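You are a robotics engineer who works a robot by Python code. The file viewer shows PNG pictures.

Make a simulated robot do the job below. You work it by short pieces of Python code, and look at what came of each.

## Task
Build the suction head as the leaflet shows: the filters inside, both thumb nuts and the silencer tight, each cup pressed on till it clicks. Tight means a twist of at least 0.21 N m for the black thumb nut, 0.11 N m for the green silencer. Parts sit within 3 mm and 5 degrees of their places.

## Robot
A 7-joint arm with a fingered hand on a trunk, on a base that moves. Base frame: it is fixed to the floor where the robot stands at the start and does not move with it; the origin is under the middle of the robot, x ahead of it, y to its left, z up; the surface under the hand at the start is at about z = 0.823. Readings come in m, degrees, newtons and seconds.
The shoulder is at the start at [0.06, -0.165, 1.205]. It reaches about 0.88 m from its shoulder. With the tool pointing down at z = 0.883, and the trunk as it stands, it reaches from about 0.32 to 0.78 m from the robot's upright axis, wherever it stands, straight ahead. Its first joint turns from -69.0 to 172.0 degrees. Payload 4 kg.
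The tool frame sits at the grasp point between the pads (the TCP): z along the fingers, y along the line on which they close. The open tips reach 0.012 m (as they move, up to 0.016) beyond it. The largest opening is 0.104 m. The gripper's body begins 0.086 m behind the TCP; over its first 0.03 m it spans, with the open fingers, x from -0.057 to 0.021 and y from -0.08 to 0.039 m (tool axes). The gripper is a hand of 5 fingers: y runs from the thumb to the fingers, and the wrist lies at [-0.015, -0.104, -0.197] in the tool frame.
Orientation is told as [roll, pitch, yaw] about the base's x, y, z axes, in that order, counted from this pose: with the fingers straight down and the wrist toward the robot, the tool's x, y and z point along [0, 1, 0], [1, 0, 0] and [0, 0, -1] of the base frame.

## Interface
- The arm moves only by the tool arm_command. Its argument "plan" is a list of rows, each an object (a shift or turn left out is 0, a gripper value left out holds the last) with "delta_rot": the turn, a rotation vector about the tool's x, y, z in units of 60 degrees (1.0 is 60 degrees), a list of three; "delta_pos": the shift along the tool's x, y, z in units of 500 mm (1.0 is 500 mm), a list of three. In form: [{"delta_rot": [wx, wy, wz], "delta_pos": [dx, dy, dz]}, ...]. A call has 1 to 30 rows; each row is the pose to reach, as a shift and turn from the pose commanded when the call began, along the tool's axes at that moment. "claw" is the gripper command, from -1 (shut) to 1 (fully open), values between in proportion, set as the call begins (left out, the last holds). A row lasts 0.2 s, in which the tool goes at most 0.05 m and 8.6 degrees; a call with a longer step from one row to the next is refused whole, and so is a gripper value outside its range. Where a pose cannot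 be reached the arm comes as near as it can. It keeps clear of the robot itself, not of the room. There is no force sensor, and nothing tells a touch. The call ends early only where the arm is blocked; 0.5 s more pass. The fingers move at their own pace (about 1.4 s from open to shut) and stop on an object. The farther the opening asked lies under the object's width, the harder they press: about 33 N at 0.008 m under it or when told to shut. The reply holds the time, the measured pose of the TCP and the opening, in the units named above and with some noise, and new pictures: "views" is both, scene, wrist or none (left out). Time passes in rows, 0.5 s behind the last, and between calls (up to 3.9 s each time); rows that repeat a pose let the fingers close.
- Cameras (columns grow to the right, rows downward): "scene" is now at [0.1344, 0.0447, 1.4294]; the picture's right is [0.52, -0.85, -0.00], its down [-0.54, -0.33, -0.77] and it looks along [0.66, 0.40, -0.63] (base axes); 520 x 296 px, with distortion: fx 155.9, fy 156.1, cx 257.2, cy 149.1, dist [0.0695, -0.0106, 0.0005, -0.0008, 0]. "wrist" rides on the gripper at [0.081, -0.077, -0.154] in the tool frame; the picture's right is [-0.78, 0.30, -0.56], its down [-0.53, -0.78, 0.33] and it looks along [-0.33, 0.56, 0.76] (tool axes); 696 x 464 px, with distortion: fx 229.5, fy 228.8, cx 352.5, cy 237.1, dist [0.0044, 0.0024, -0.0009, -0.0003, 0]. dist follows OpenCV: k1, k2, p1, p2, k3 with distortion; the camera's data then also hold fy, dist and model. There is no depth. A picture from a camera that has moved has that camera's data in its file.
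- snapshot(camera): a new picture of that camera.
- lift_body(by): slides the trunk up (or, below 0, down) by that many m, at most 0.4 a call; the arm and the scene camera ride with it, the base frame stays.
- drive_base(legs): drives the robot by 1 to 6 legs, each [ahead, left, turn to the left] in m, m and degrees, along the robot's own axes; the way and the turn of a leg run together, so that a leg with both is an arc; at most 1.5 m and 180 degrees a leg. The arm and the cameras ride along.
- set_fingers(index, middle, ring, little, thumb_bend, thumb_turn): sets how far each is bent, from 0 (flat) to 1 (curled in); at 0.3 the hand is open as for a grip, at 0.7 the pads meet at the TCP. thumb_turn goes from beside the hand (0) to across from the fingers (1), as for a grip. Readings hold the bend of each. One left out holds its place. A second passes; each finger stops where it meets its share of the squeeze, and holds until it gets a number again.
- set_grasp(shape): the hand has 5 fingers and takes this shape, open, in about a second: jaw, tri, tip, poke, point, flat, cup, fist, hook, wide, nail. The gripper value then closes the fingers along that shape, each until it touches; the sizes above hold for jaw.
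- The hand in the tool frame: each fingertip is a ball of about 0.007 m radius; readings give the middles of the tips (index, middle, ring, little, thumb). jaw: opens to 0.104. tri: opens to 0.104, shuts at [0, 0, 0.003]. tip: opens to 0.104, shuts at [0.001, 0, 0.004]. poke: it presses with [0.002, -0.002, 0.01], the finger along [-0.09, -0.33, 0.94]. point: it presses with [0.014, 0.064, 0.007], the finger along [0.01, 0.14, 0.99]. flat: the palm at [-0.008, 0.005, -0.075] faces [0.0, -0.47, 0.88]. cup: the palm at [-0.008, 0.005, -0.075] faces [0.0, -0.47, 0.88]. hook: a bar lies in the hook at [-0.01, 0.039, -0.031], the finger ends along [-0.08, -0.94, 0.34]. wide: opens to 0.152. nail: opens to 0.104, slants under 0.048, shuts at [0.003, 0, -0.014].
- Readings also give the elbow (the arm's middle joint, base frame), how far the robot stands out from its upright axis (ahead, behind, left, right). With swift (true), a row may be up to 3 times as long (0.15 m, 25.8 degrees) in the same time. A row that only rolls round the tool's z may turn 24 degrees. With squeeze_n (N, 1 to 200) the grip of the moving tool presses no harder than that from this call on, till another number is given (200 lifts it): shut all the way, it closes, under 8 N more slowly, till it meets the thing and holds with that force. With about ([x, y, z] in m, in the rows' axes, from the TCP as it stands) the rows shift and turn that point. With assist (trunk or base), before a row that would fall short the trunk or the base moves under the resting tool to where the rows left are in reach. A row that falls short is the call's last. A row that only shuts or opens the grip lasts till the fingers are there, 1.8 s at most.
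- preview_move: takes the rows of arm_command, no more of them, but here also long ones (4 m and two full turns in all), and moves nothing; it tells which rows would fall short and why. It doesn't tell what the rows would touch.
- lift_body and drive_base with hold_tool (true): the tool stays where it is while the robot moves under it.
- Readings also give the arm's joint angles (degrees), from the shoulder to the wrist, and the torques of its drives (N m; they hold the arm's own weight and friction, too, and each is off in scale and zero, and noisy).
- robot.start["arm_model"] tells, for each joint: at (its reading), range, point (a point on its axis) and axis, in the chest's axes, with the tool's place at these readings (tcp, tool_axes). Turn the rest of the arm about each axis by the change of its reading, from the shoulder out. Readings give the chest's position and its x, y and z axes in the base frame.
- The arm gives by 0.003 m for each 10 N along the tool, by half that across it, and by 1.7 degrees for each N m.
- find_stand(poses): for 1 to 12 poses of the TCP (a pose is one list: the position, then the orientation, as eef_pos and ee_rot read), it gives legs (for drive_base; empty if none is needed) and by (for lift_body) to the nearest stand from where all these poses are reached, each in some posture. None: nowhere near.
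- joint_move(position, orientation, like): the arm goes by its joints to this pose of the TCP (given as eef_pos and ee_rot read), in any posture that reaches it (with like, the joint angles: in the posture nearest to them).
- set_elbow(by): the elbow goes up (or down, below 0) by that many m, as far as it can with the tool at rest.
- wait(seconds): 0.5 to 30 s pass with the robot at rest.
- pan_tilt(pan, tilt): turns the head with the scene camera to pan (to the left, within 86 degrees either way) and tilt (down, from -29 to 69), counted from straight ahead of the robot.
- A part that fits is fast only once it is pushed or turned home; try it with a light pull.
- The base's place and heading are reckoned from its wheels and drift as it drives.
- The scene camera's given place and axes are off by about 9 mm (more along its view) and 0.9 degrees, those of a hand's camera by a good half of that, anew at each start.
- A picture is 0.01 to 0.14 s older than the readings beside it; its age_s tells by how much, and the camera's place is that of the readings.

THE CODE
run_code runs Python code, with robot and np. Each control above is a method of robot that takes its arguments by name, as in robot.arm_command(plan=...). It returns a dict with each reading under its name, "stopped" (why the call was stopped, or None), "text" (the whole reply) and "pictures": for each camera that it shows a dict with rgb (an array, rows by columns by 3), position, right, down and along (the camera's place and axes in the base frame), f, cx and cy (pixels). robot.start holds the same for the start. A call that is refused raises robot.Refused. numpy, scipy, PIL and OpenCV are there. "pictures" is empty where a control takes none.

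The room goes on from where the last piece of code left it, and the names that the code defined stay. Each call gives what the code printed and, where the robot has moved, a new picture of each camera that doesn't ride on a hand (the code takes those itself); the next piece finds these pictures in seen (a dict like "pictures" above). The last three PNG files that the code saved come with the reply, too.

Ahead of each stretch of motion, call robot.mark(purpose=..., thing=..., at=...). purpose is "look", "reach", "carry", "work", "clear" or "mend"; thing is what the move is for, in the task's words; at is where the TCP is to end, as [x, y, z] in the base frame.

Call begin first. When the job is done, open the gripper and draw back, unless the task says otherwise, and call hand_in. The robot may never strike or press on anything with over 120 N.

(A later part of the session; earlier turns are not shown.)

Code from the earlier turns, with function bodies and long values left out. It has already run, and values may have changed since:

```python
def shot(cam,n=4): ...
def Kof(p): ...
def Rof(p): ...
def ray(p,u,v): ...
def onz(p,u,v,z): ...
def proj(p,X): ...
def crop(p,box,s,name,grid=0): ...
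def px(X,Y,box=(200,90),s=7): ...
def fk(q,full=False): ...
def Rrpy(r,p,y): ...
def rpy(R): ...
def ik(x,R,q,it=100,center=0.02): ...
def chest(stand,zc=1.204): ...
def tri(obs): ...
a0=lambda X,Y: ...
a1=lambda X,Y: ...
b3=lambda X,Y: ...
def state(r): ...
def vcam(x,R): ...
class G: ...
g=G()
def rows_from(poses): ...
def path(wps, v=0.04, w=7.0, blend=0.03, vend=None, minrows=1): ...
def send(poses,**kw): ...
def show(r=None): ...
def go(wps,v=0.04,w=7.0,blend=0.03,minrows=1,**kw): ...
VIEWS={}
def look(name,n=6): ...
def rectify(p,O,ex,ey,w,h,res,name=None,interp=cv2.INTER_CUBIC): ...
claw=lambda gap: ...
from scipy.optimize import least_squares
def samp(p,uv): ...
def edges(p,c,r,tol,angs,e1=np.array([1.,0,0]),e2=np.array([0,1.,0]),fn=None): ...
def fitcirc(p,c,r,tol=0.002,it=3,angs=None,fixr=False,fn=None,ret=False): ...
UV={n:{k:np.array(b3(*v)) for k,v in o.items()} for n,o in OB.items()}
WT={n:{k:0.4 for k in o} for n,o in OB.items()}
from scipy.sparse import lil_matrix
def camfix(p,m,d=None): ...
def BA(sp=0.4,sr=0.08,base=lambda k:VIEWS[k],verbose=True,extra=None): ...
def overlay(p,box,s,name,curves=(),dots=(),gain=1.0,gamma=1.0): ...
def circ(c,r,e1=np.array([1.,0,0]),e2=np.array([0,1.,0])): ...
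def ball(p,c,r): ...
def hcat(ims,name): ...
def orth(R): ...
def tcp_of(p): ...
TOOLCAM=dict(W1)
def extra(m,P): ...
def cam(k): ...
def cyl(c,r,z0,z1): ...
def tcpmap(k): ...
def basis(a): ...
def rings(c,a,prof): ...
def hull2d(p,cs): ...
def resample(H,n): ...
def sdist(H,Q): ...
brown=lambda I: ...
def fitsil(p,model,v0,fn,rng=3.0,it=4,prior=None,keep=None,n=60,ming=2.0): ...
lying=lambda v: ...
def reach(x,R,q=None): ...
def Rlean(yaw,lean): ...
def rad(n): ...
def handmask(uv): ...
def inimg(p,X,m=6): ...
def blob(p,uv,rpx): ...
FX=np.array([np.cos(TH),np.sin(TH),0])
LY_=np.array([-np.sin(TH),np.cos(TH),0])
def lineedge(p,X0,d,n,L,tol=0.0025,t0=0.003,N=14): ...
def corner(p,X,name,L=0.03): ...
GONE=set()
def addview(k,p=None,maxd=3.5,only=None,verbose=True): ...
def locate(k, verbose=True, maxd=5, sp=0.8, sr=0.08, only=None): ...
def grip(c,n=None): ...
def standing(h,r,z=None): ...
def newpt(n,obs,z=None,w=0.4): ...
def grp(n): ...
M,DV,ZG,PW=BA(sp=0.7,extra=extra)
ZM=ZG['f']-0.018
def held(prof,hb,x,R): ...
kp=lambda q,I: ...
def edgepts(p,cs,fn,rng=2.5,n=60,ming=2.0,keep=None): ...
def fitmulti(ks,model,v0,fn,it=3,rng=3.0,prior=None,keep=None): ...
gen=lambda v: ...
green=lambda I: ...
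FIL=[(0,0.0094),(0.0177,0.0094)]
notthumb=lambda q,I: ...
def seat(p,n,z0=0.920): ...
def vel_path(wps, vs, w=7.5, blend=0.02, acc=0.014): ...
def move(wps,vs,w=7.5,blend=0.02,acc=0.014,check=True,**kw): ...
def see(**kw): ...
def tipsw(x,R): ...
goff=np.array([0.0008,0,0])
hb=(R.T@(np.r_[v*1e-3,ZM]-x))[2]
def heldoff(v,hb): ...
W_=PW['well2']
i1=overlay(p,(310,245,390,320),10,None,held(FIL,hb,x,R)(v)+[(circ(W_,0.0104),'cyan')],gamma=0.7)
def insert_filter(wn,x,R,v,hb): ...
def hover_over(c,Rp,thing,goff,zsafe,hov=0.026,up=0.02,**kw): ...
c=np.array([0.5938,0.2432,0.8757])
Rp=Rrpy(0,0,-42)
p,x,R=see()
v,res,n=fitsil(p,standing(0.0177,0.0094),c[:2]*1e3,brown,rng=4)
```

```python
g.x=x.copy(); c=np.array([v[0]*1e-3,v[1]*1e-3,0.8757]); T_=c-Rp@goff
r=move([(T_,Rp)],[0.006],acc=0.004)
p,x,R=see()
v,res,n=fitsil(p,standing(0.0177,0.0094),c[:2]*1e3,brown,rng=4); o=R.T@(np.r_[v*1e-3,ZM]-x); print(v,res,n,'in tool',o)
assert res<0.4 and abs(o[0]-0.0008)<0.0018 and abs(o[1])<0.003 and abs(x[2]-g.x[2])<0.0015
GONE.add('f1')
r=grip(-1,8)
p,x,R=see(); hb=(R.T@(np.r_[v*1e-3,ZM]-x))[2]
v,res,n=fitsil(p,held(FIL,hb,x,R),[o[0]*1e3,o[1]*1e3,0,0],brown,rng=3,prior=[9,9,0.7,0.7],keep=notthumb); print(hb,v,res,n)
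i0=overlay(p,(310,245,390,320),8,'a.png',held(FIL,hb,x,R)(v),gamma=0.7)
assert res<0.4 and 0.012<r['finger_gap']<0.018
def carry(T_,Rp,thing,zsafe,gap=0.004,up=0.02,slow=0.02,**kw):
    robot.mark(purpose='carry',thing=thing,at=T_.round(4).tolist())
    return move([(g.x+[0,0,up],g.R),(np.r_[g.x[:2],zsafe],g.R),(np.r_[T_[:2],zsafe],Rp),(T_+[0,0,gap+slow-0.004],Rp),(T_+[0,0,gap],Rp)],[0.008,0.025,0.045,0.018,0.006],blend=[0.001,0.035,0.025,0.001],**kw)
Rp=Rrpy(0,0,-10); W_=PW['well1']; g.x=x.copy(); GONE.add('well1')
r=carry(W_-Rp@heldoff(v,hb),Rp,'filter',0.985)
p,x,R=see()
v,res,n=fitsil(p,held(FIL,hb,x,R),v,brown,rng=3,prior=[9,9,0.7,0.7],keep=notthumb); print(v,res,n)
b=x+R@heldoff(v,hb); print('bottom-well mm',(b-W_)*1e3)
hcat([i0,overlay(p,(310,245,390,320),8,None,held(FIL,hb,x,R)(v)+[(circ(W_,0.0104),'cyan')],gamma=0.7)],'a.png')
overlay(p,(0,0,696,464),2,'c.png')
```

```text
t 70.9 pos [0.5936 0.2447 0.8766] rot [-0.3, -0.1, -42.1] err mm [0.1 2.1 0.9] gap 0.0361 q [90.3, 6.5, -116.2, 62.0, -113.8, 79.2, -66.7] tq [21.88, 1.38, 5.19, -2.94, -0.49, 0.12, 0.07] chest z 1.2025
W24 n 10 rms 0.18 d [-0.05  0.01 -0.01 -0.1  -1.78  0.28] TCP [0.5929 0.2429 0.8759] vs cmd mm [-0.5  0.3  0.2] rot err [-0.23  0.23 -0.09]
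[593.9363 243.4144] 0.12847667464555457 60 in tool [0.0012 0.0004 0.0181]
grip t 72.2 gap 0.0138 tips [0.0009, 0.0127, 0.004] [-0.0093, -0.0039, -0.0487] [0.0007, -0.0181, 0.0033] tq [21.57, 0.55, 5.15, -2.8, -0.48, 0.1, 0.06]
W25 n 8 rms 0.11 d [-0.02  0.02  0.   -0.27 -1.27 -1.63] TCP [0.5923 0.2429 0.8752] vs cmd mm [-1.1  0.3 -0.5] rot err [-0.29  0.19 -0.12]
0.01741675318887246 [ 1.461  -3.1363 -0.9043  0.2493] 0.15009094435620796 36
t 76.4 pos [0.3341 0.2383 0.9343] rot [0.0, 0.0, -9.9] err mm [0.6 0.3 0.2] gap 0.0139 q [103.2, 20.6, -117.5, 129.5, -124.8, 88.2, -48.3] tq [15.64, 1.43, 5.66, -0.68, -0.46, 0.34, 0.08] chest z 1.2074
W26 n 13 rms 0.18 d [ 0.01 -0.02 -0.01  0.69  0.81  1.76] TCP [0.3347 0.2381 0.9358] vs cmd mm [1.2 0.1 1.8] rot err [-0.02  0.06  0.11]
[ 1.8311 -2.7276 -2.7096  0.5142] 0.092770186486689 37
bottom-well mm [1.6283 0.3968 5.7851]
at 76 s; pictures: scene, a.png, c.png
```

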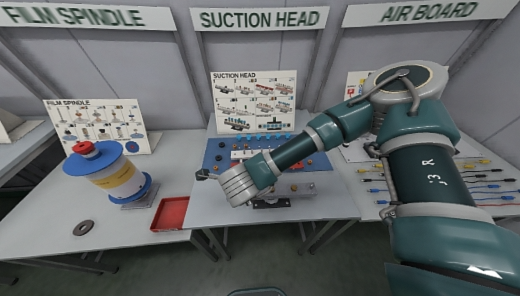

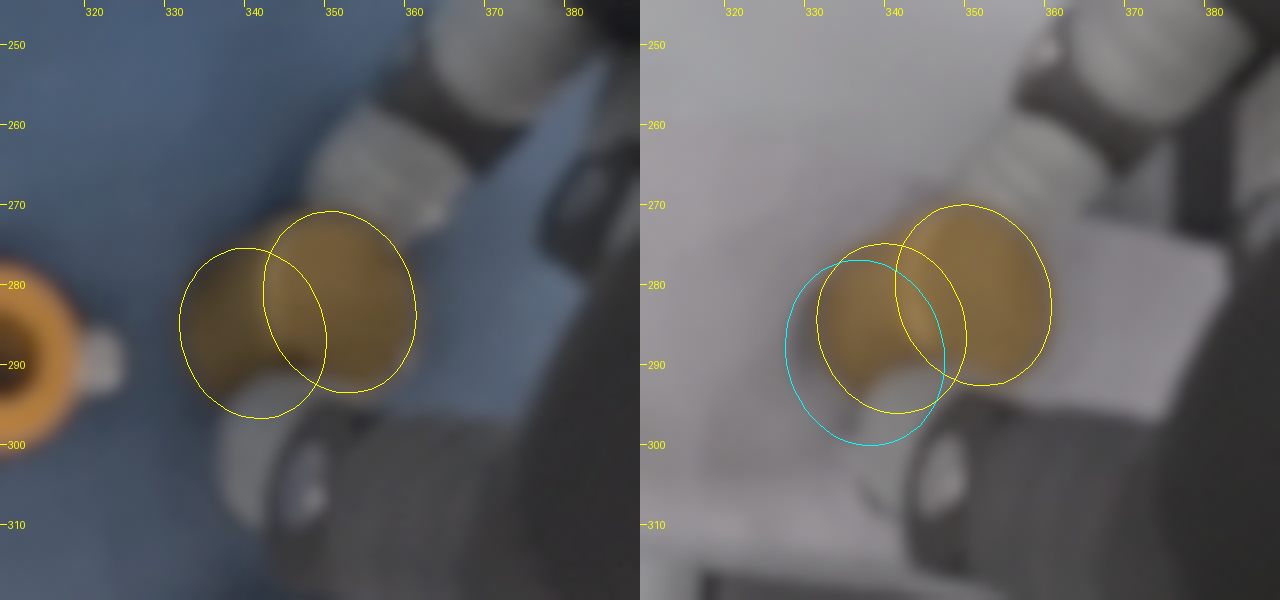

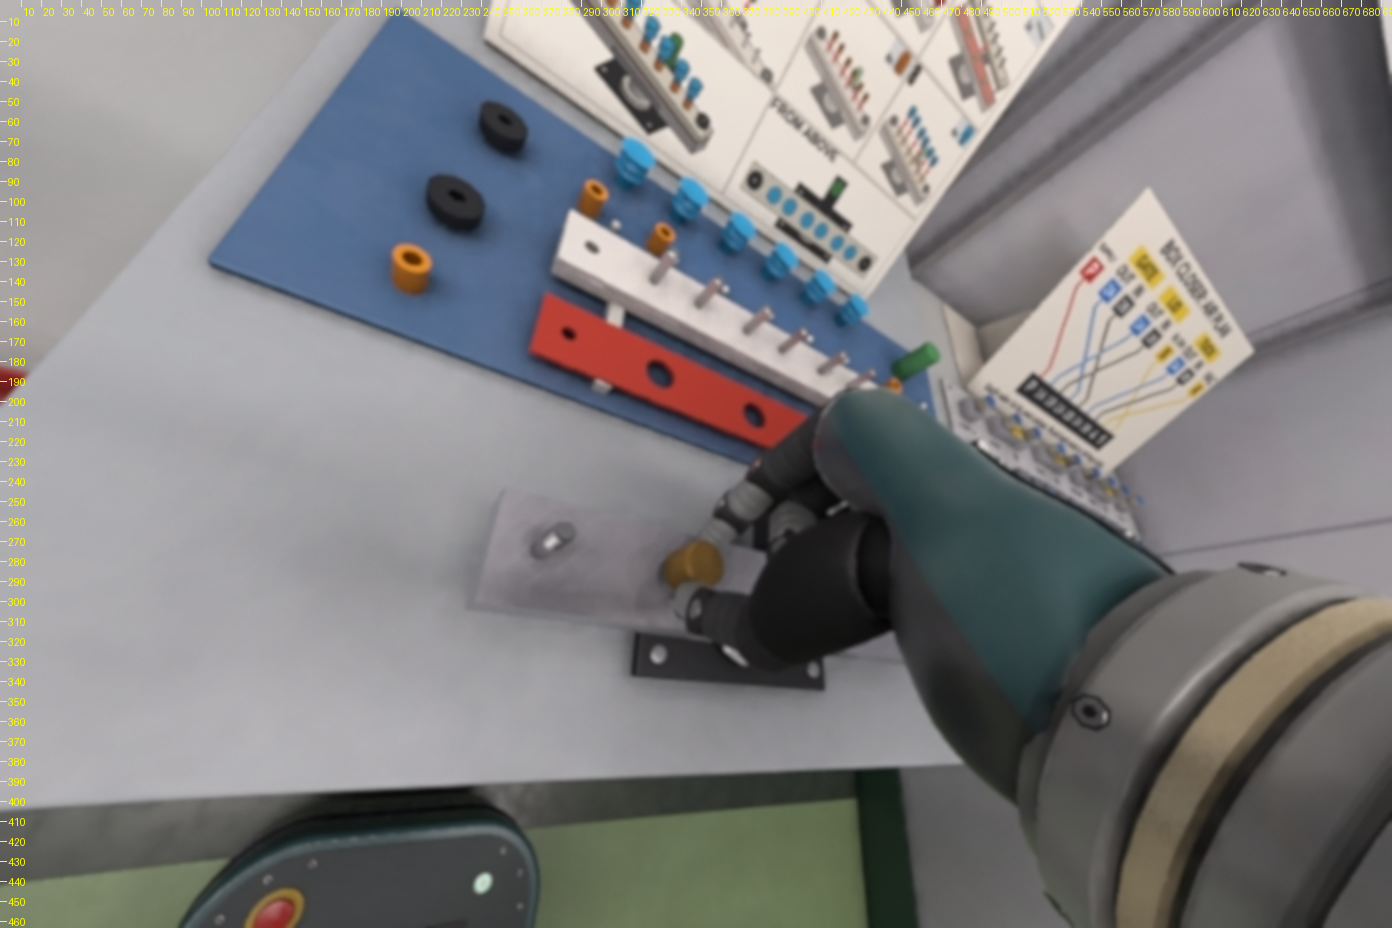

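```python
import time
def BA(sp=0.7,sr=0.08,verbose=True,extra=extra,vs=None):
    vs=vs or sorted({k for n in UV for k in UV[n]}); names=[n for n in UV if n in PW and (sum(k in vs for k in UV[n])>=(1 if grp(n) else 2))]
    gs=sorted({grp(n) for n in names if grp(n)}); X0=np.array([PW[n] for n in names]); nv=len(vs); ng=len(gs)
    idx={k:[i for i,n in enumerate(names) if k in UV[n]] for k in vs}
    OU={k:np.array([UV[names[i]][k] for i in idx[k]]) for k in vs}; OW={k:np.array([WT[names[i]][k] for i in idx[k]])[:,None] for k in vs}
    un=lambda v:(v[:6],v[6:6+6*nv].reshape(nv,6),v[6+6*nv:6+6*nv+ng]*1e-3,v[6+6*nv+ng:].reshape(-1,3)*1e-3)
    gi=[(i,gs.index(grp(n))) for i,n in enumerate(names) if grp(n)]
    def res(v,parts=False):
        m,D,Z,X=un(v); out=[((proj(camfix(VIEWS[k],m,D[j]),X[idx[k]])-OU[k])*OW[k]/0.2).ravel() for j,k in enumerate(vs)]
        if parts: return out
        return np.concatenate(out+[m/np.array([.5,.5,.5,4,4,6]),(D/np.array([sr]*3+[sp]*3)).ravel(),np.array([(X[i,2]-Z[j])/0.0002 for i,j in gi]),extra(m,None)])
    v0=np.r_[M,np.concatenate([DV.get(k,np.zeros(6)) for k in vs]),[np.mean([X0[i,2] for i,j in gi if j==a])*1e3 for a in range(ng)],X0.ravel()*1e3]
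    nr=len(res(v0)); Sp=lil_matrix((nr,len(v0)),dtype=int); o=0; px0=6+6*nv+ng
    for j,k in enumerate(vs):
        for i in idx[k]:
            Sp[o:o+2,:6]=1; Sp[o:o+2,6+6*j:12+6*j]=1; Sp[o:o+2,px0+3*i:px0+3*i+3]=1; o+=2
    for a in range(6+6*nv): Sp[o,a]=1; o+=1
    for i,j in gi: Sp[o,px0+3*i+2]=1; Sp[o,6+6*nv+j]=1; o+=1
    Sp[o:,:6]=1
    from scipy.optimize._numdiff import approx_derivative, group_columns
    Sp=Sp.tocsr(); grpcols=group_columns(Sp)
    jac=lambda v:approx_derivative(res,v,method='2-point',abs_step=1e-4,sparsity=(Sp,grpcols)).toarray()
    s=least_squares(res,v0,jac=jac,loss='soft_l1',f_scale=1.5,max_nfev=15)
    m,D,Z,X=un(s.x); sd=np.sqrt(np.diag(np.linalg.inv(s.jac.T@s.jac)))
    if verbose:
        print('cost',round(s.cost,1),len(s.fun),'mount',m,'sd',sd[:6].round(2)); print('view sd',D.std(0).round(2))
        print({k:round(float(Z[j]),4) for j,k in enumerate(gs)}); print({k:round(float(np.sqrt(np.mean(a**2))),2) for k,a in zip(vs,res(s.x,True))})
    M[:]=m; DV.update(zip(vs,D)); ZG.update(zip(gs,Z)); PW.update(zip(names,X))
t0=time.time(); BA(); print(time.time()-t0); ZM=ZG['f']-0.018
for n in('well1','well2','well3'): print(n,PW[n])
x,R=tcpmap(g.k); p=cam(g.k); print(x,DV[g.k])
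x25,R25=tcpmap('W25'); hb=(R25.T@(np.array([0.594,0.2433,ZM])-x25))[2]
v,res,n=fitsil(p,held(FIL,hb,x,R),[v[0],v[1],0,0],brown,rng=3,prior=[9,9,0.7,0.7],keep=notthumb); print(hb,v,res,n)
print('bottom-well mm',(x+R@heldoff(v,hb)-PW['well1'])*1e3)
```

```text
cost 126.5 1108 mount [ 0.392   0.1834  0.4669 -2.624   0.9123 -5.3781] sd [0.05 0.04 0.05 0.3  0.32 0.61]
view sd [0.04 0.04 0.05 0.38 0.66 0.63]
{'body': 0.9122, 'cup': 0.8851, 'f': 0.8747, 'gas': 0.8693, 'mat': 0.8549, 'nut': 0.8713, 'peg': 0.8614, 'pl': 0.8802, 'sl': 0.8743, 'st': 0.9062}
{'W1': 0.64, 'W10': 1.01, 'W11': 0.46, 'W12': 0.29, 'W13': 0.44, 'W14': 0.42, 'W15': 0.39, 'W16': 0.44, 'W17': 0.37, 'W18': 0.36, 'W19': 0.35, 'W2': 0.64, 'W20': 0.33, 'W21': 0.51, 'W22': 0.47, 'W23': 0.28, 'W24': 0.29, 'W25': 0.26, 'W26': 0.73, 'W3': 0.46, 'W4': 0.27, 'W5': 0.25, 'W6': 0.48, 'W7': 0.25, 'W8': 0.28, 'W9': 0.55}
4.425647020339966
well1 [0.3302 0.2403 0.9122]
well2 [0.3401 0.1609 0.9121]
well3 [0.3501 0.0817 0.9122]
[0.3343 0.2385 0.9351] [ 0.0222 -0.0564  0.0067  0.1561  1.2018  0.963 ]
0.01866926447855046 [ 1.4877 -2.0811 -2.0386 -0.0418] 0.08433783502928804 36
bottom-well mm [2.322  0.0471 4.2384]
at 76 s; pictures: none, as the robot has not moved
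```

```python
hb=0.0181; ZM=0.8570
v,res,n=fitsil(p,held(FIL,hb,x,R),[v[0],v[1],0,0],brown,rng=3,prior=[9,9,0.7,0.7],keep=notthumb); print(hb,v,res,n)
x,R=insert_filter('well1',x,R,v,hb)
```

```text
0.0181 [ 1.7123 -2.3386 -2.2405  0.1366] 0.08282108920326436 37
t 78.1 pos [0.3322 0.2382 0.9257] rot [0.0, 0.0, -9.8] err mm [ 0.  -0.   0.2] gap 0.0139 q [102.0, 20.1, -118.4, 129.3, -126.2, 88.1, -47.5] tq [15.62, 0.98, 5.46, -0.63, -0.45, 0.3, 0.11] chest z 1.2074
W27 n 14 rms 0.19 d [ 0.04 -0.   -0.    1.    0.8  -0.41] TCP [0.3327 0.2382 0.9251] vs cmd mm [ 0.5 -0.  -0.4] rot err [-0.07  0.03  0.11]
bottom-well mm [ 0.5332 -0.0524 -5.1852] [ 1.6348 -2.4061 -2.4108  0.0514] [0.0009, 0.0127, 0.004] [0.0014, -0.0179, 0.0028]
grip t 79.8 gap 0.0362 tips [0.0004, 0.0249, 0.0041] [-0.0078, -0.0034, -0.0481] [0.0002, -0.0258, 0.0034] tq [15.9, 1.41, 5.62, -0.51, -0.34, 0.36, 0.08]
W28 n 15 rms 0.13 d [ 0.04  0.03  0.    1.03  0.82 -0.4 ] TCP [0.3328 0.2382 0.9253] vs cmd mm [ 0.6 -0.  -0.2] rot err [-0.06  0.04  0.1 ]
well1 seat [  0.5937   0.3062 920.997 ] 0.11870086681201641 60
at 80 s; pictures: scene, a.png
```

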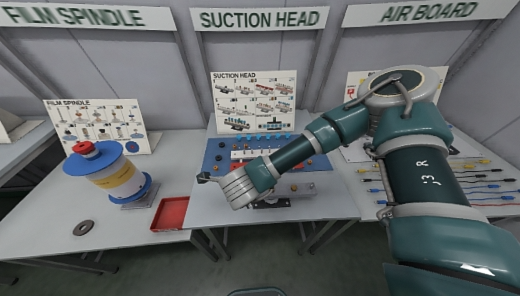

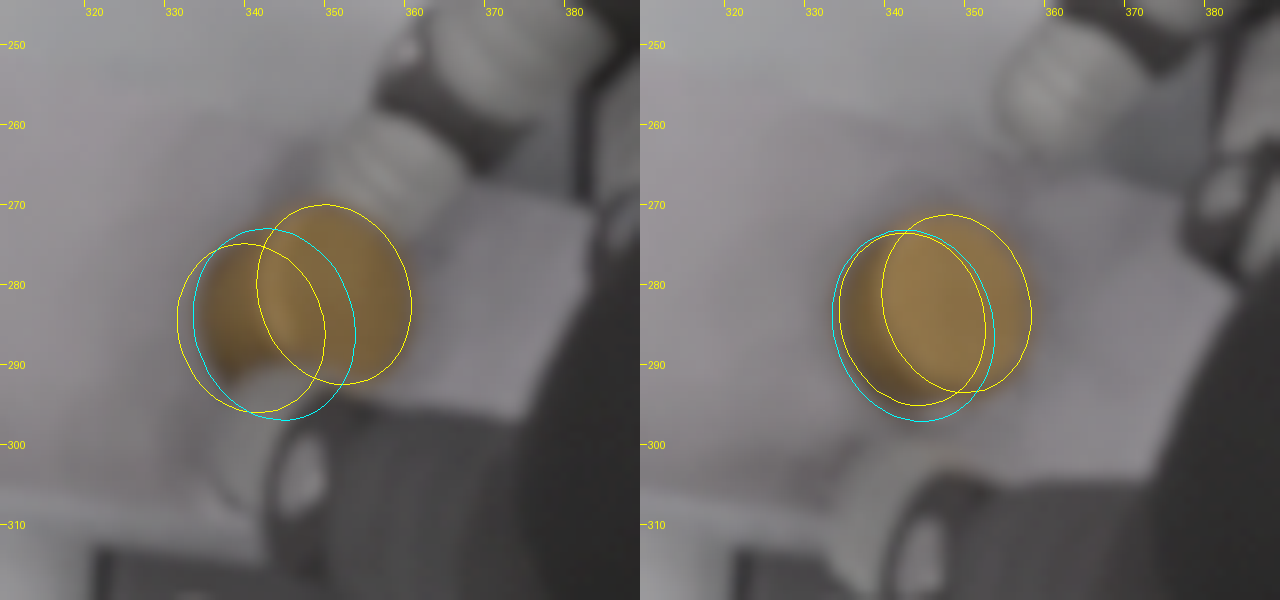

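```python
TC=camfix(TOOLCAM,M)
def onx(u,v,x): d=ray(TC,u,v); return TC['position']+d*(x-TC['position'][0])/d[0]
i1=overlay(cam('W3'),(335,190,445,345),7,None,gamma=0.6); i2=overlay(cam('W22'),(335,190,445,345),7,None,gamma=0.6); hcat([i1,i2],'a.png')
for xx in (0.016,0.018,0.020): print('tri',xx,onx(357,235,xx),onx(375,218,xx+0.001))
print('thumb',onx(345,314,0.007),onx(345,314,0.009))
for n in('gasFL','gasFR','gasNL','gasNR','gasL','gasR','gas1','gas2','gas3','plFL','plFR','plNL','plNR','plL','plR','st1','st2','st3','st4','st5','st6'):
    d=PW[n]-PW['gas2']; print(n,(np.array([d@FX,d@LY_,PW[n][2]])*1e3).round(1))
overlay(cam('W10'),(0,60,340,400),4,'b.png',gamma=0.7)
```

```text
tri 0.016 [ 0.016   0.0342 -0.0083] [ 0.017   0.0406 -0.032 ]
tri 0.018 [ 0.018   0.0308 -0.0126] [ 0.019   0.037  -0.0357]
tri 0.02 [ 0.02    0.0275 -0.0169] [ 0.021   0.0334 -0.0394]
thumb [ 0.007  -0.0342 -0.0146] [ 0.009  -0.0354 -0.0183]
gasFL [ 22.2 159.8 869.3]
gasFR [  22.3 -160.2  869.3]
gasNL [-22.2 159.8 869.3]
gasNR [ -22.1 -160.2  869.1]
gasL [  0.1 141.8 869.3]
gasR [   0.1 -141.9  869.4]
gas1 [  0.   79.9 869.2]
gas2 [  0.    0.  869.3]
gas3 [  0.1 -80.  869.2]
plFL [ 85.9 159.8 880.2]
plFR [  86.1 -160.   880.3]
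plNL [ 41.8 159.9 880. ]
plNR [  41.9 -160.1  880.1]
plL [ 63.9 141.8 880.2]
plR [  64.  -141.9  880.2]
st1 [ 64.2  97.8 906.2]
st2 [ 64.2  61.8 906.2]
st3 [ 64.1  18.1 906.1]
st4 [ 64.4 -17.4 906.2]
st5 [ 64.2 -61.7 906.2]
st6 [ 64.1 -97.5 906.1]
at 80 s; pictures: a.png, b.png
```

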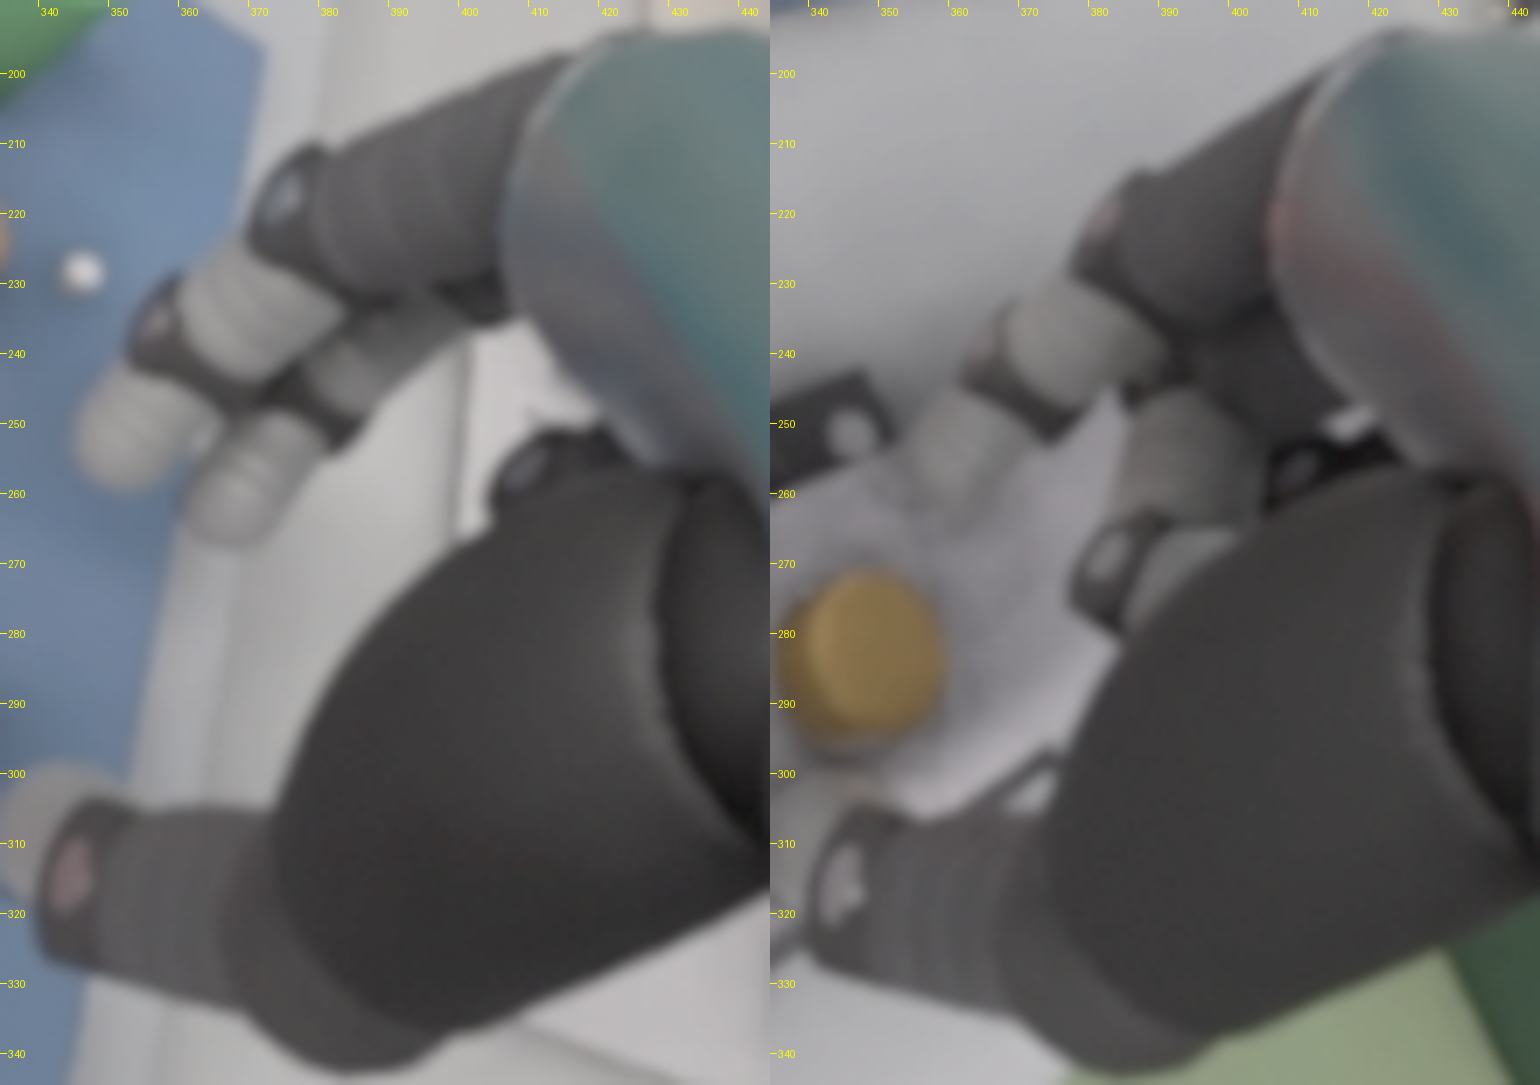

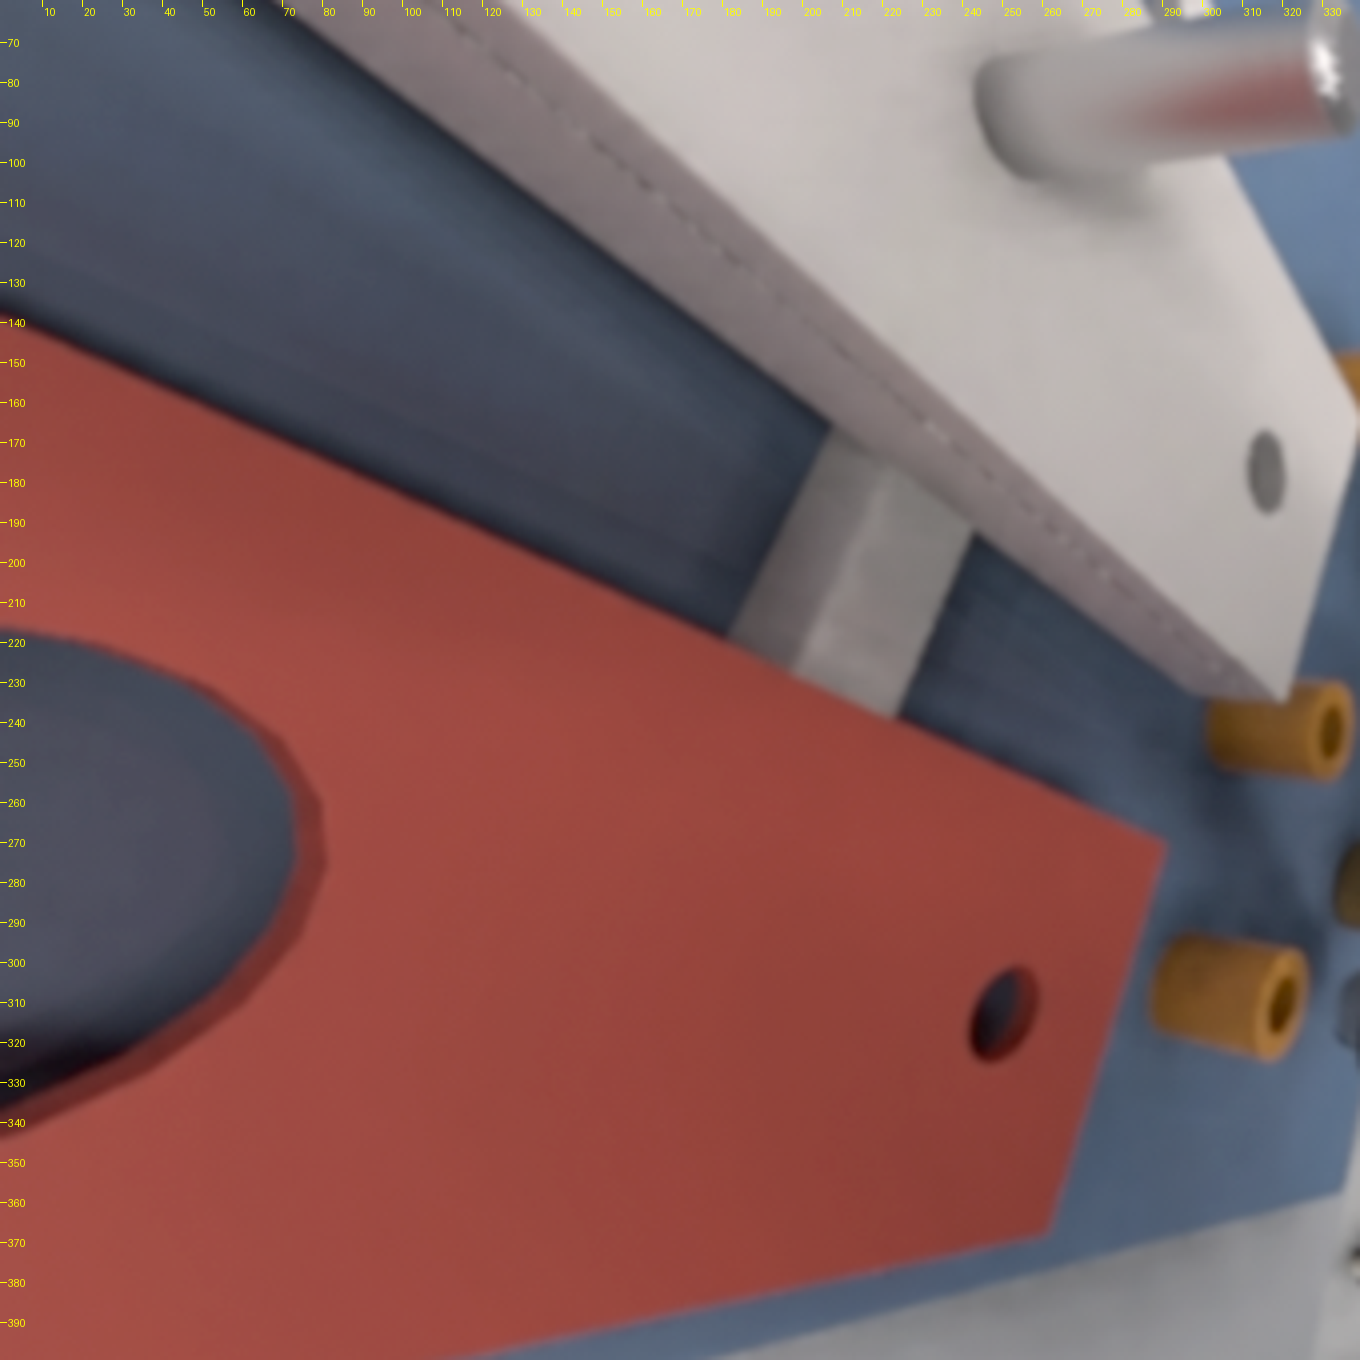

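```python
BC=np.mean([PW['well1'],PW['well2'],PW['well3']],0); ZB=BC[2]
d=PW['well1']-PW['well3']; print(BC,np.degrees(np.arctan2(-d[0],d[1])),np.linalg.norm(d))
d=PW['gasL']-PW['gasR']; print(np.degrees(np.arctan2(-d[0],d[1])))
sL=BC+0.142*LY_; sR=BC-0.142*LY_
p=cam('W20'); Xt,e=tri([(cam('W20'),(114.8,427)),(cam('W26'),(282.5,265.3))]); print(Xt,e,sL)
Xs,e=tri([(cam('W20'),(307,220.5)),(cam('W13'),(276,200.5)),(cam('W1'),(103.7,264))]); print('sil',Xs,e,(Xs-BC)@FX,(Xs-BC)@LY_)
H=Xt[2]-ZB
def around(k,X,w,s,curves,gamma=0.8):
    p=cam(k); u,v=proj(p,X)[0].round().astype(int); return overlay(p,(u-w,v-w,u+w,v+w),s,None,curves,gamma=gamma)
st=lambda c,h=H,r=0.004:[circ(c,r),(circ(c+[0,0,h],r),'cyan')]
hcat([around('W20',sL+[0,0,H/2],35,7,st(sL)),around('W26',sL+[0,0,H/2],25,10,st(sL)),around('W1',sR+[0,0,H/2],20,12,st(sR))],'a.png')
sc=[(circ(Xs,0.004),'cyan'),circ(Xs-[0,0,0.012],0.004)]
hcat([around('W20',Xs,25,10,sc),around('W13',Xs,25,10,sc),around('W1',Xs,25,10,sc)],'b.png')
```

```text
[0.3401 0.161  0.9122] 7.16393545005065 0.1598444068218743
7.155717439579047
[0.3221 0.3017 0.9436] [0.1, 0.1] [0.3225 0.3018 0.9122]
sil [0.408  0.1698 0.9101] [0.5, 0.9, 0.7] 0.06840918147912055 0.00034981525699767055
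at 80 s; pictures: a.png, b.png
```

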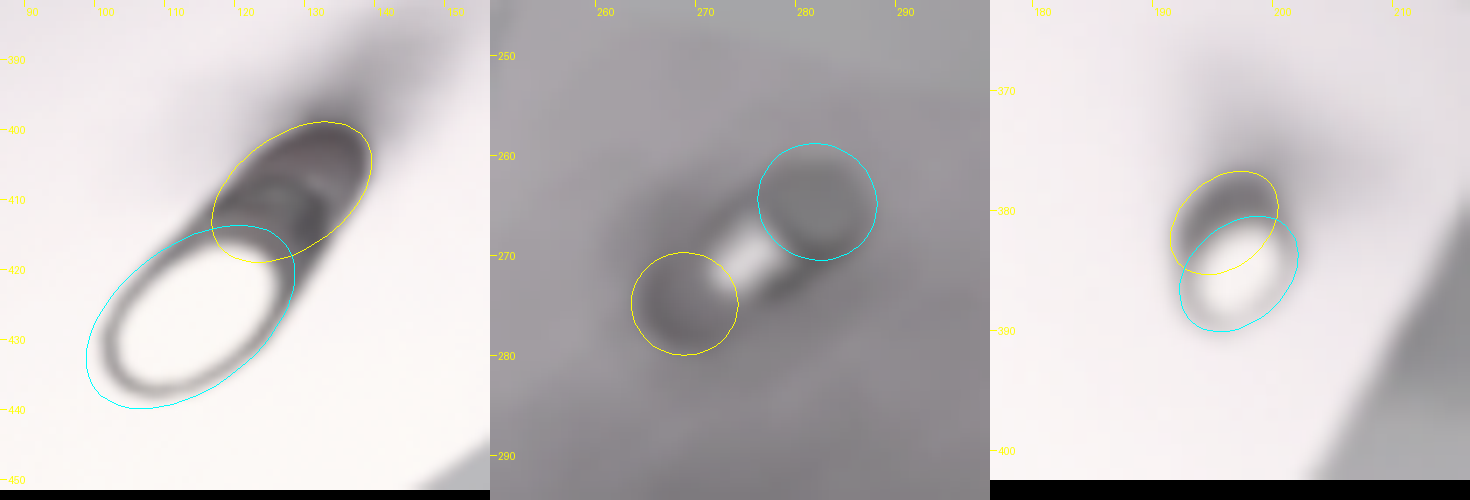

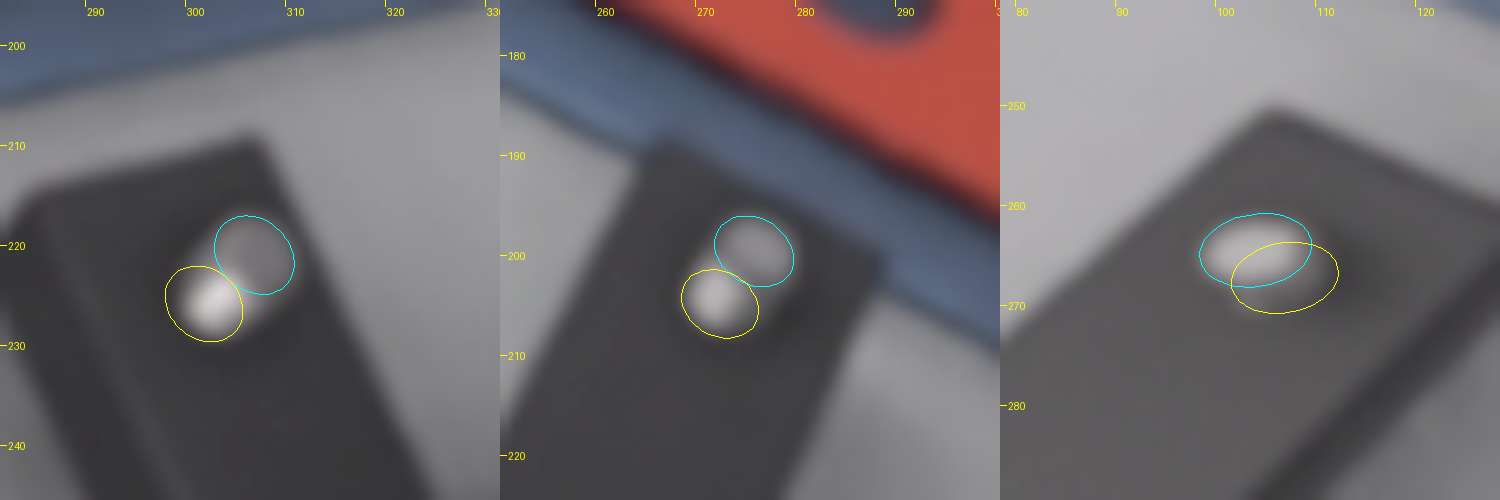

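```python
HS=0.0313; SIL=np.array([*(BC+0.0684*FX)[:2],0.910])
x,R=tcpmap(g.k); g.x=x.copy(); Rs_=Rrpy(0,0,7.16)
GC=np.mean([PW[n] for n in('gasL','gasR','gas1','gas2','gas3')],0)
Tg=GC-0.006*FX+[0,0,-0.0015+0.0032]
robot.mark(purpose='reach',thing='gasket',at=Tg.round(4).tolist())
r=move([(g.x+[0,0,0.015],g.R),(np.r_[g.x[:2],0.972],g.R),(np.r_[(Tg-0.03*FX)[:2],0.965],Rs_),(np.r_[Tg[:2],0.935],Rs_)],[0.01,0.025,0.04,0.02],blend=[0.001,0.025,0.025])
r=robot.set_grasp(shape='tri'); g.r=r
r=move([(np.r_[Tg[:2],0.897],Rs_)],[0.007],acc=0.006,claw=claw(0.060)); print(r['fingertips'],r['finger_gap'])
p,x,R=see()
tp=np.array(tipsw(x,R)); print([round((t-GC)@FX*1e3,1) for t in tp])
overlay(p,(240,180,460,380),6,'a.png',[(ball(p,t-[0,0,x[2]-Tg[2]],0.007),'red') for t in tp[[0,1,4]]]+[(ball(p,t,0.007),'yellow') for t in tp[[0,1,4]]],gamma=0.7)
```

```text
t 82.5 pos [0.4754 0.1773 0.9345] rot [0.0, 0.3, 7.2] err mm [-0.6 -0.8 -0.5] gap 0.0363 q [105.4, 38.2, -122.2, 112.9, -128.7, 58.8, -88.9] tq [17.32, -0.66, 6.99, -1.8, -0.38, -0.1, 0.09] chest z 1.2062
t 85.3 pos [0.4751 0.1777 0.898 ] rot [0.0, 0.2, 7.2] err mm [-0.9 -0.4  1. ] gap 0.0605 q [100.4, 37.2, -123.1, 111.1, -134.3, 57.6, -85.8] tq [17.47, 0.57, 6.61, -1.37, -0.45, -0.14, 0.03] chest z 1.2062
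[[0.0092, 0.0369, 0.0034], [-0.0092, 0.0368, 0.0042], [-0.0251, -0.0068, -0.0552], [-0.0366, -0.0074, -0.062], [-0.0007, -0.0384, 0.0028]] 0.0605
W29 n 16 rms 0.12 d [-0.01 -0.03 -0.06  0.36  1.59  1.16] TCP [0.4755 0.1787 0.8975] vs cmd mm [-0.5  0.6  0.5] rot err [-0.09  0.31  0.1 ]
[np.float64(30.4), np.float64(30.3), np.float64(-12.9), np.float64(-13.5), np.float64(-44.9)]
at 85 s; pictures: scene, a.png
```

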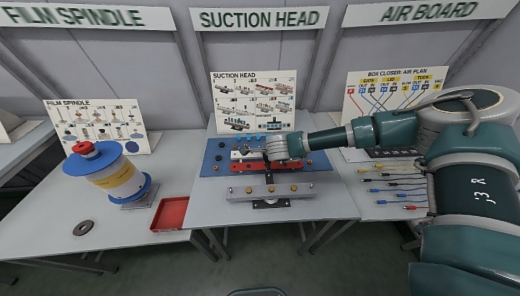

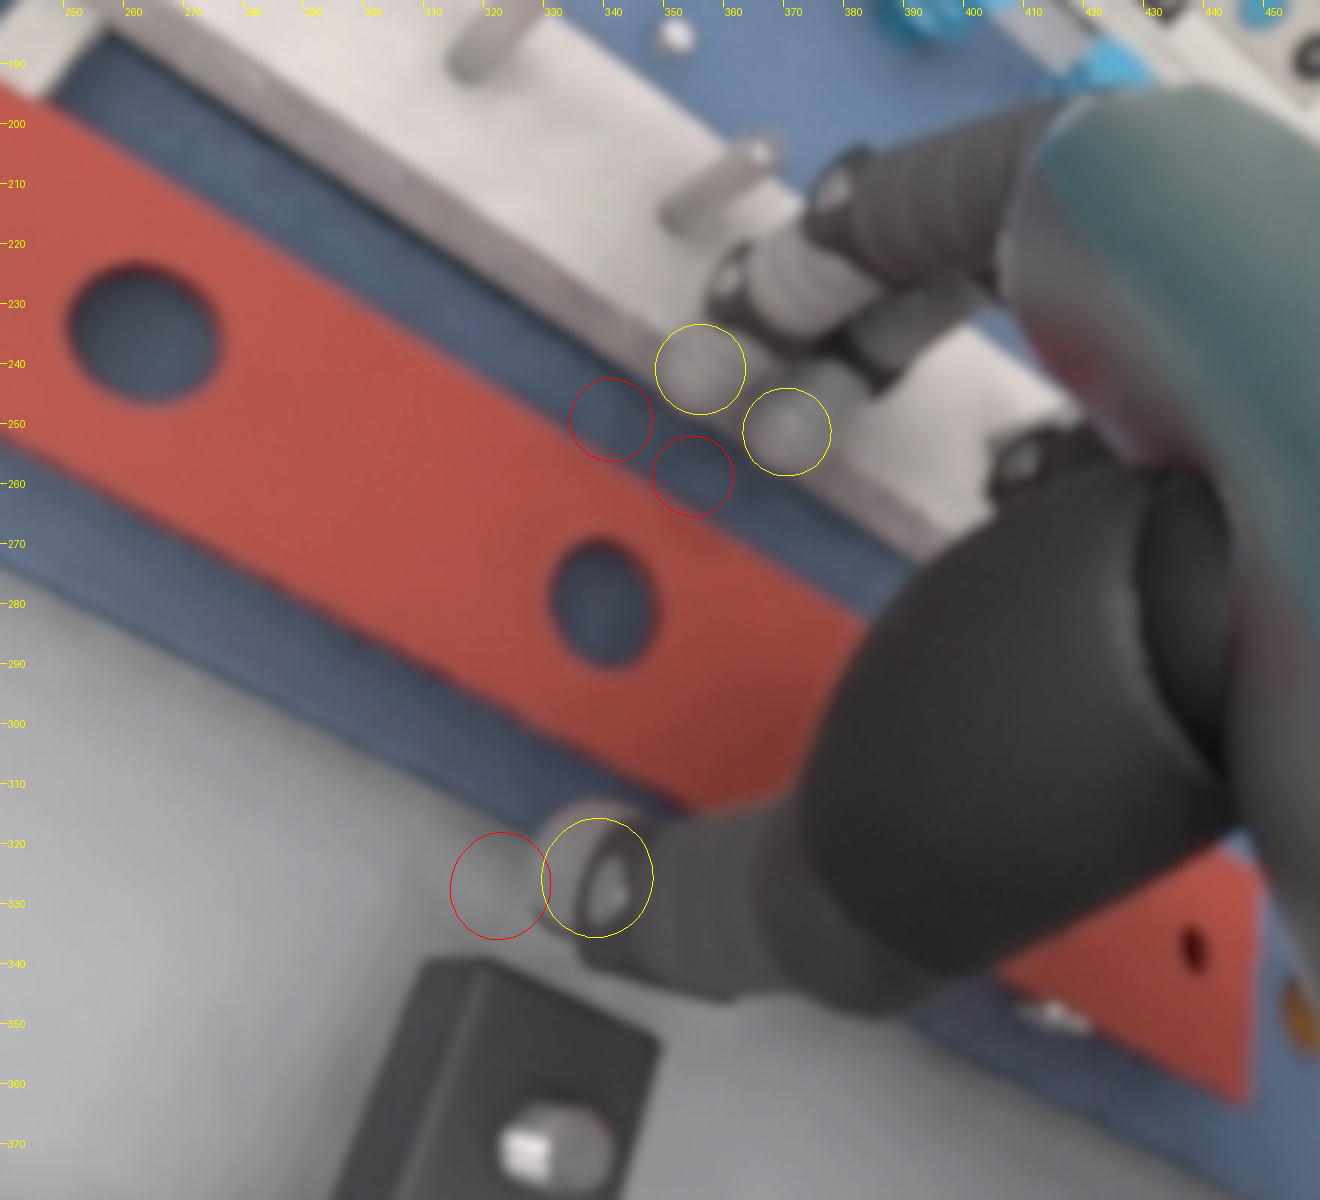

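```python
for z in (0.896,0.900,0.904):
    a=onz(p,320,339,z); b=onz(p,349.5,353.5,z); print(z,(a-GC)@FX,(a-GC)@LY_,(b-GC)@FX,(b-GC)@LY_)
print(tri([(cam('W20'),(307.2,208.5)),(cam('W13'),(288.5,200.5)),(cam('W1'),(133.5,264.5)),(p,(349.5,353.5))]))
for xx in(0.006,0.0075,0.009): print('IP',onx(341.3,327.5,xx),'DIP',onx(361.5,226,xx+0.010),'PIP',onx(378.5,211,xx+0.011))
for uv in((339,340),(350,344),(360,346.5),(372,345),(385,349),(400,344)): print(uv,onx(*uv,0.0),onx(*uv,-0.003))
```

```text
0.896 -0.0590744372942749 0.011473712048809417 -0.059553525842025404 -0.01507700486731458
0.9 -0.0597743093458668 0.01333304817550816 -0.060241323463974206 -0.012548513184961186
0.904 -0.0604741813974587 0.015192384302206902 -0.06092912108592301 -0.010020021502607794
(array([0.4245, 0.1573, 0.8972]), [1.3, 1.5, 2.1, 0.1])
IP [ 0.006  -0.0432 -0.0136] DIP [ 0.016   0.0435 -0.0108] PIP [ 0.017   0.0474 -0.034 ]
IP [ 0.0075 -0.0439 -0.0163] DIP [ 0.0175  0.0407 -0.014 ] PIP [ 0.0185  0.0445 -0.0367]
IP [ 0.009  -0.0446 -0.019 ] DIP [ 0.019   0.038  -0.0172] PIP [ 0.02    0.0417 -0.0395]
(339, 340) [ 0.     -0.0492 -0.005 ] [-0.003  -0.0481  0.0004]
(350, 344) [ 0.     -0.0518 -0.0204] [-0.003  -0.0507 -0.0155]
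(360, 346.5) [ 0.     -0.0531 -0.0321] [-0.003  -0.0521 -0.0277]
(372, 345) [ 0.     -0.0521 -0.0433] [-0.003  -0.0511 -0.0393]
(385, 349) [ 0.    -0.054 -0.055] [-0.003  -0.053  -0.0514]
(400, 344) [ 0.     -0.0513 -0.0654] [-0.003  -0.0503 -0.0622]
at 85 s; pictures: none, as the robot has not moved
```

```python
g.x=x.copy()
Tg=GC-0.0047*FX+[0,0,-0.0015+0.0033]
r=move([(np.r_[Tg[:2],0.892],Rs_),(Tg,Rs_)],[0.003,0.004],blend=0.002,acc=0.003,claw=claw(0.0555)); print(r['fingertips'],r['finger_gap'])
p,x,R=see()
tp=np.array(tipsw(x,R)); print([(round((t-GC)@FX*1e3,1),round(t[2],4)) for t in tp[[0,1,4]]])
overlay(p,(240,180,460,380),6,'a.png',[(ball(p,t,0.007),'yellow') for t in tp[[0,1,4]]],[PW[n] for n in('gas1','gas2','gasR')],gamma=0.7)
```

```text
t 87.6 pos [0.4786 0.1777 0.8788] rot [-0.1, -1.3, 7.2] err mm [ 1.3 -0.6  7.7] gap 0.0541 q [98.1, 36.2, -124.4, 109.5, -138.9, 56.5, -82.8] tq [11.57, -0.03, 2.43, -1.37, 0.43, -0.06, 0.09] chest z 1.2057
[[0.0099, 0.0345, 0.0038], [-0.0097, 0.0323, 0.0028], [-0.0246, -0.0074, -0.0553], [-0.0364, -0.0082, -0.0614], [-0.0009, -0.0347, 0.0029]] 0.0541
W30 n 15 rms 0.16 d [ 0.02 -0.03 -0.08  0.47 -0.15  1.22] TCP [0.4787 0.1781 0.8778] vs cmd mm [ 1.4 -0.2  6.7] rot err [-0.01 -1.27 -0.02]
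[(np.float64(31.3), np.float64(0.8747)), (np.float64(29.0), np.float64(0.8757)), (np.float64(-37.9), np.float64(0.8741))]
at 89 s; pictures: scene, a.png
```

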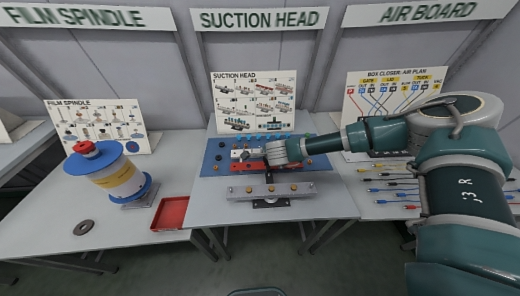

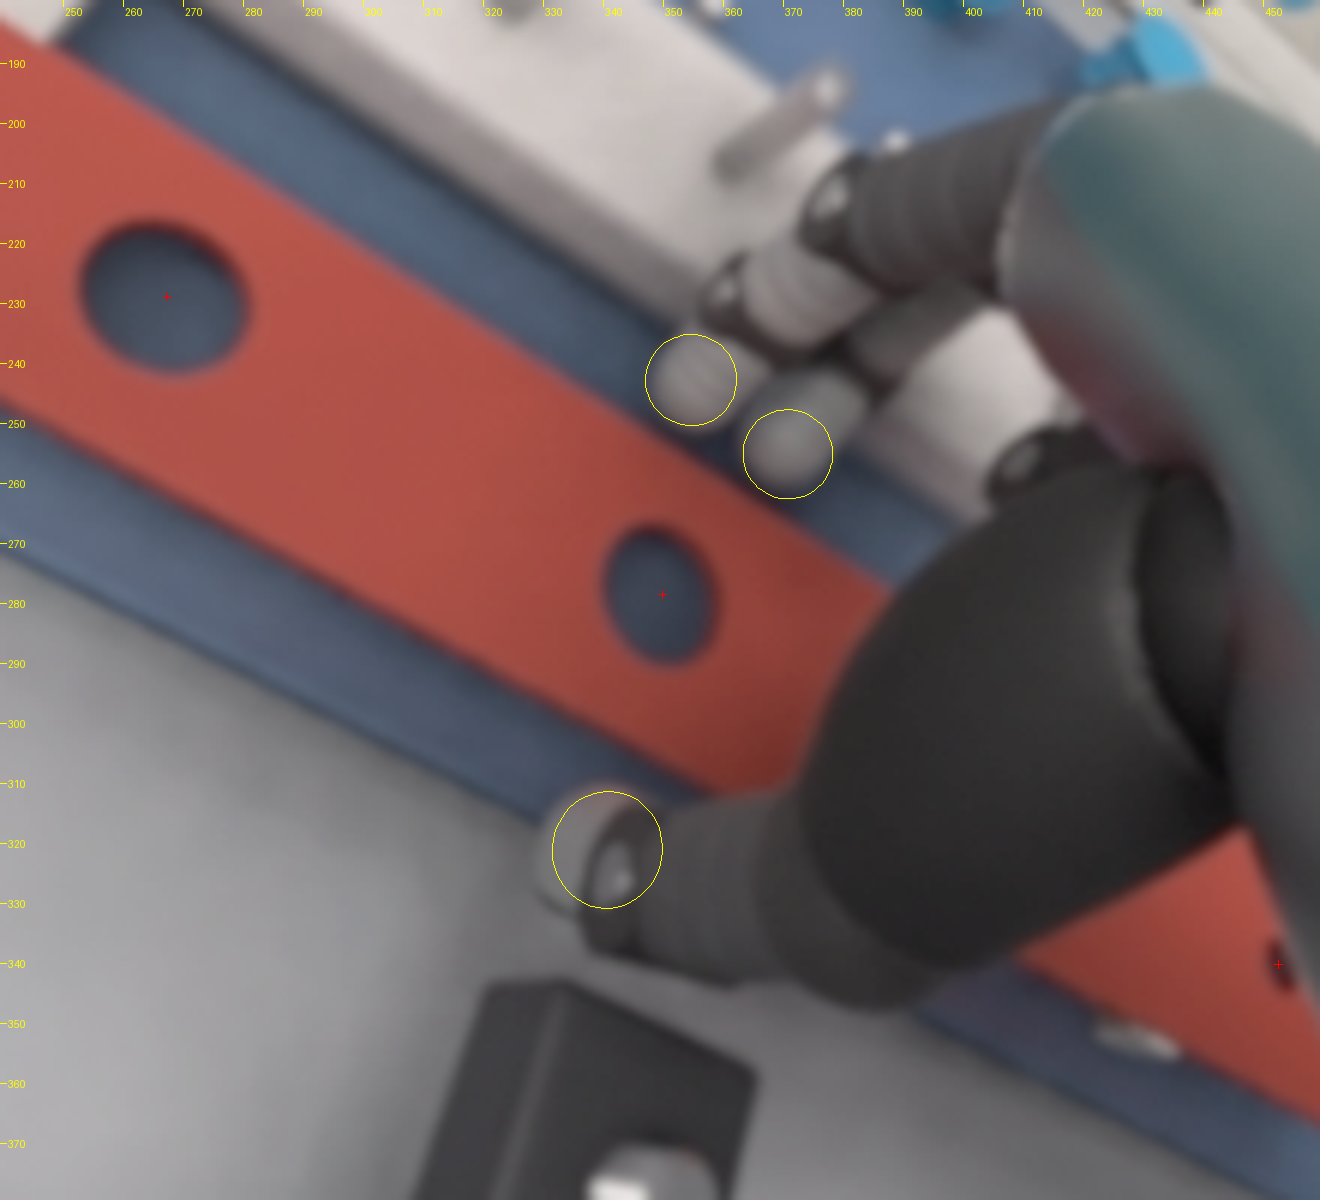

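```python
robot.mark(purpose='mend',thing='gasket',at=Tg.round(4).tolist())
r=move([(np.r_[Tg[:2],0.886],Rs_),(np.r_[Tg[:2],0.925],Rs_)],[0.005,0.015],blend=0.001,acc=0.008)
r=robot.set_grasp(shape='tip'); g.r=r
r=move([(np.r_[Tg[:2],0.893],Rs_)],[0.005],acc=0.005,claw=claw(0.0565)); print(r['fingertips'],r['finger_gap'])
p,x,R=see()
for n in ('plL','gasL','gas1','gas2'):
    if inimg(p,PW[n]) is not None: f=fitcirc(p,PW[n],rad(n),0.003); print(n,((f[0]-PW[n])*1e3).round(1),f[1:])
tp=np.array(tipsw(x,R)); print([(round((t-GC)@FX*1e3,1),round(t[2],4)) for t in tp[[0,1,4]]])
overlay(p,(240,180,460,380),6,'a.png',[(ball(p,t,0.007),'yellow') for t in tp[[0,4]]],[PW[n] for n in('gas1','gas2','gasR','st3','st2')],gamma=0.7)
```

```text
t 90.8 pos [0.4775 0.1774 0.9255] rot [0.0, 0.0, 7.2] err mm [ 0.2 -0.9  0.5] gap 0.0552 q [104.2, 37.9, -122.6, 112.2, -130.3, 58.3, -88.0] tq [17.76, 0.55, 6.56, -1.26, -0.42, -0.08, 0.02] chest z 1.2052
t 93.8 pos [0.4768 0.1769 0.8929] rot [0.0, 0.0, 7.3] err mm [-0.5 -1.4 -0.1] gap 0.0577 q [100.0, 37.2, -123.3, 110.8, -135.1, 57.4, -85.4] tq [16.91, -0.17, 7.13, -1.51, -0.4, -0.05, 0.1] chest z 1.2052
[[-0.0002, 0.0361, 0.0039], [-0.0086, -0.0036, -0.0475], [-0.0246, -0.0074, -0.0553], [-0.0366, -0.0078, -0.0616], [-0.0001, -0.0354, 0.0035]] 0.0577
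W31 n 11 rms 0.12 d [-0.08 -0.02  0.09  0.91  1.46  0.49] TCP [0.4763 0.1774 0.8928] vs cmd mm [-1.  -0.8 -0.2] rot err [-0.06  0.12  0.04]
plL [-0.5  1.5  0. ] (np.float64(0.004013163447086135), np.float64(0.4961453729015325), 46)
gasL [-0.1 -0.1  0. ] (np.float64(0.004346918080626952), np.float64(0.022805519245477218), 48)
gas1 [-0.  0.  0.] (np.float64(0.010480914003060959), np.float64(0.04114508402082266), 48)
gas2 [-0.   0.1  0. ] (np.float64(0.010293171639549575), np.float64(0.13217917129501167), 48)
[(np.float64(30.2), np.float64(0.8888)), (np.float64(-9.3), np.float64(0.9403)), (np.float64(-41.3), np.float64(0.8894))]
at 94 s; pictures: scene, a.png
```

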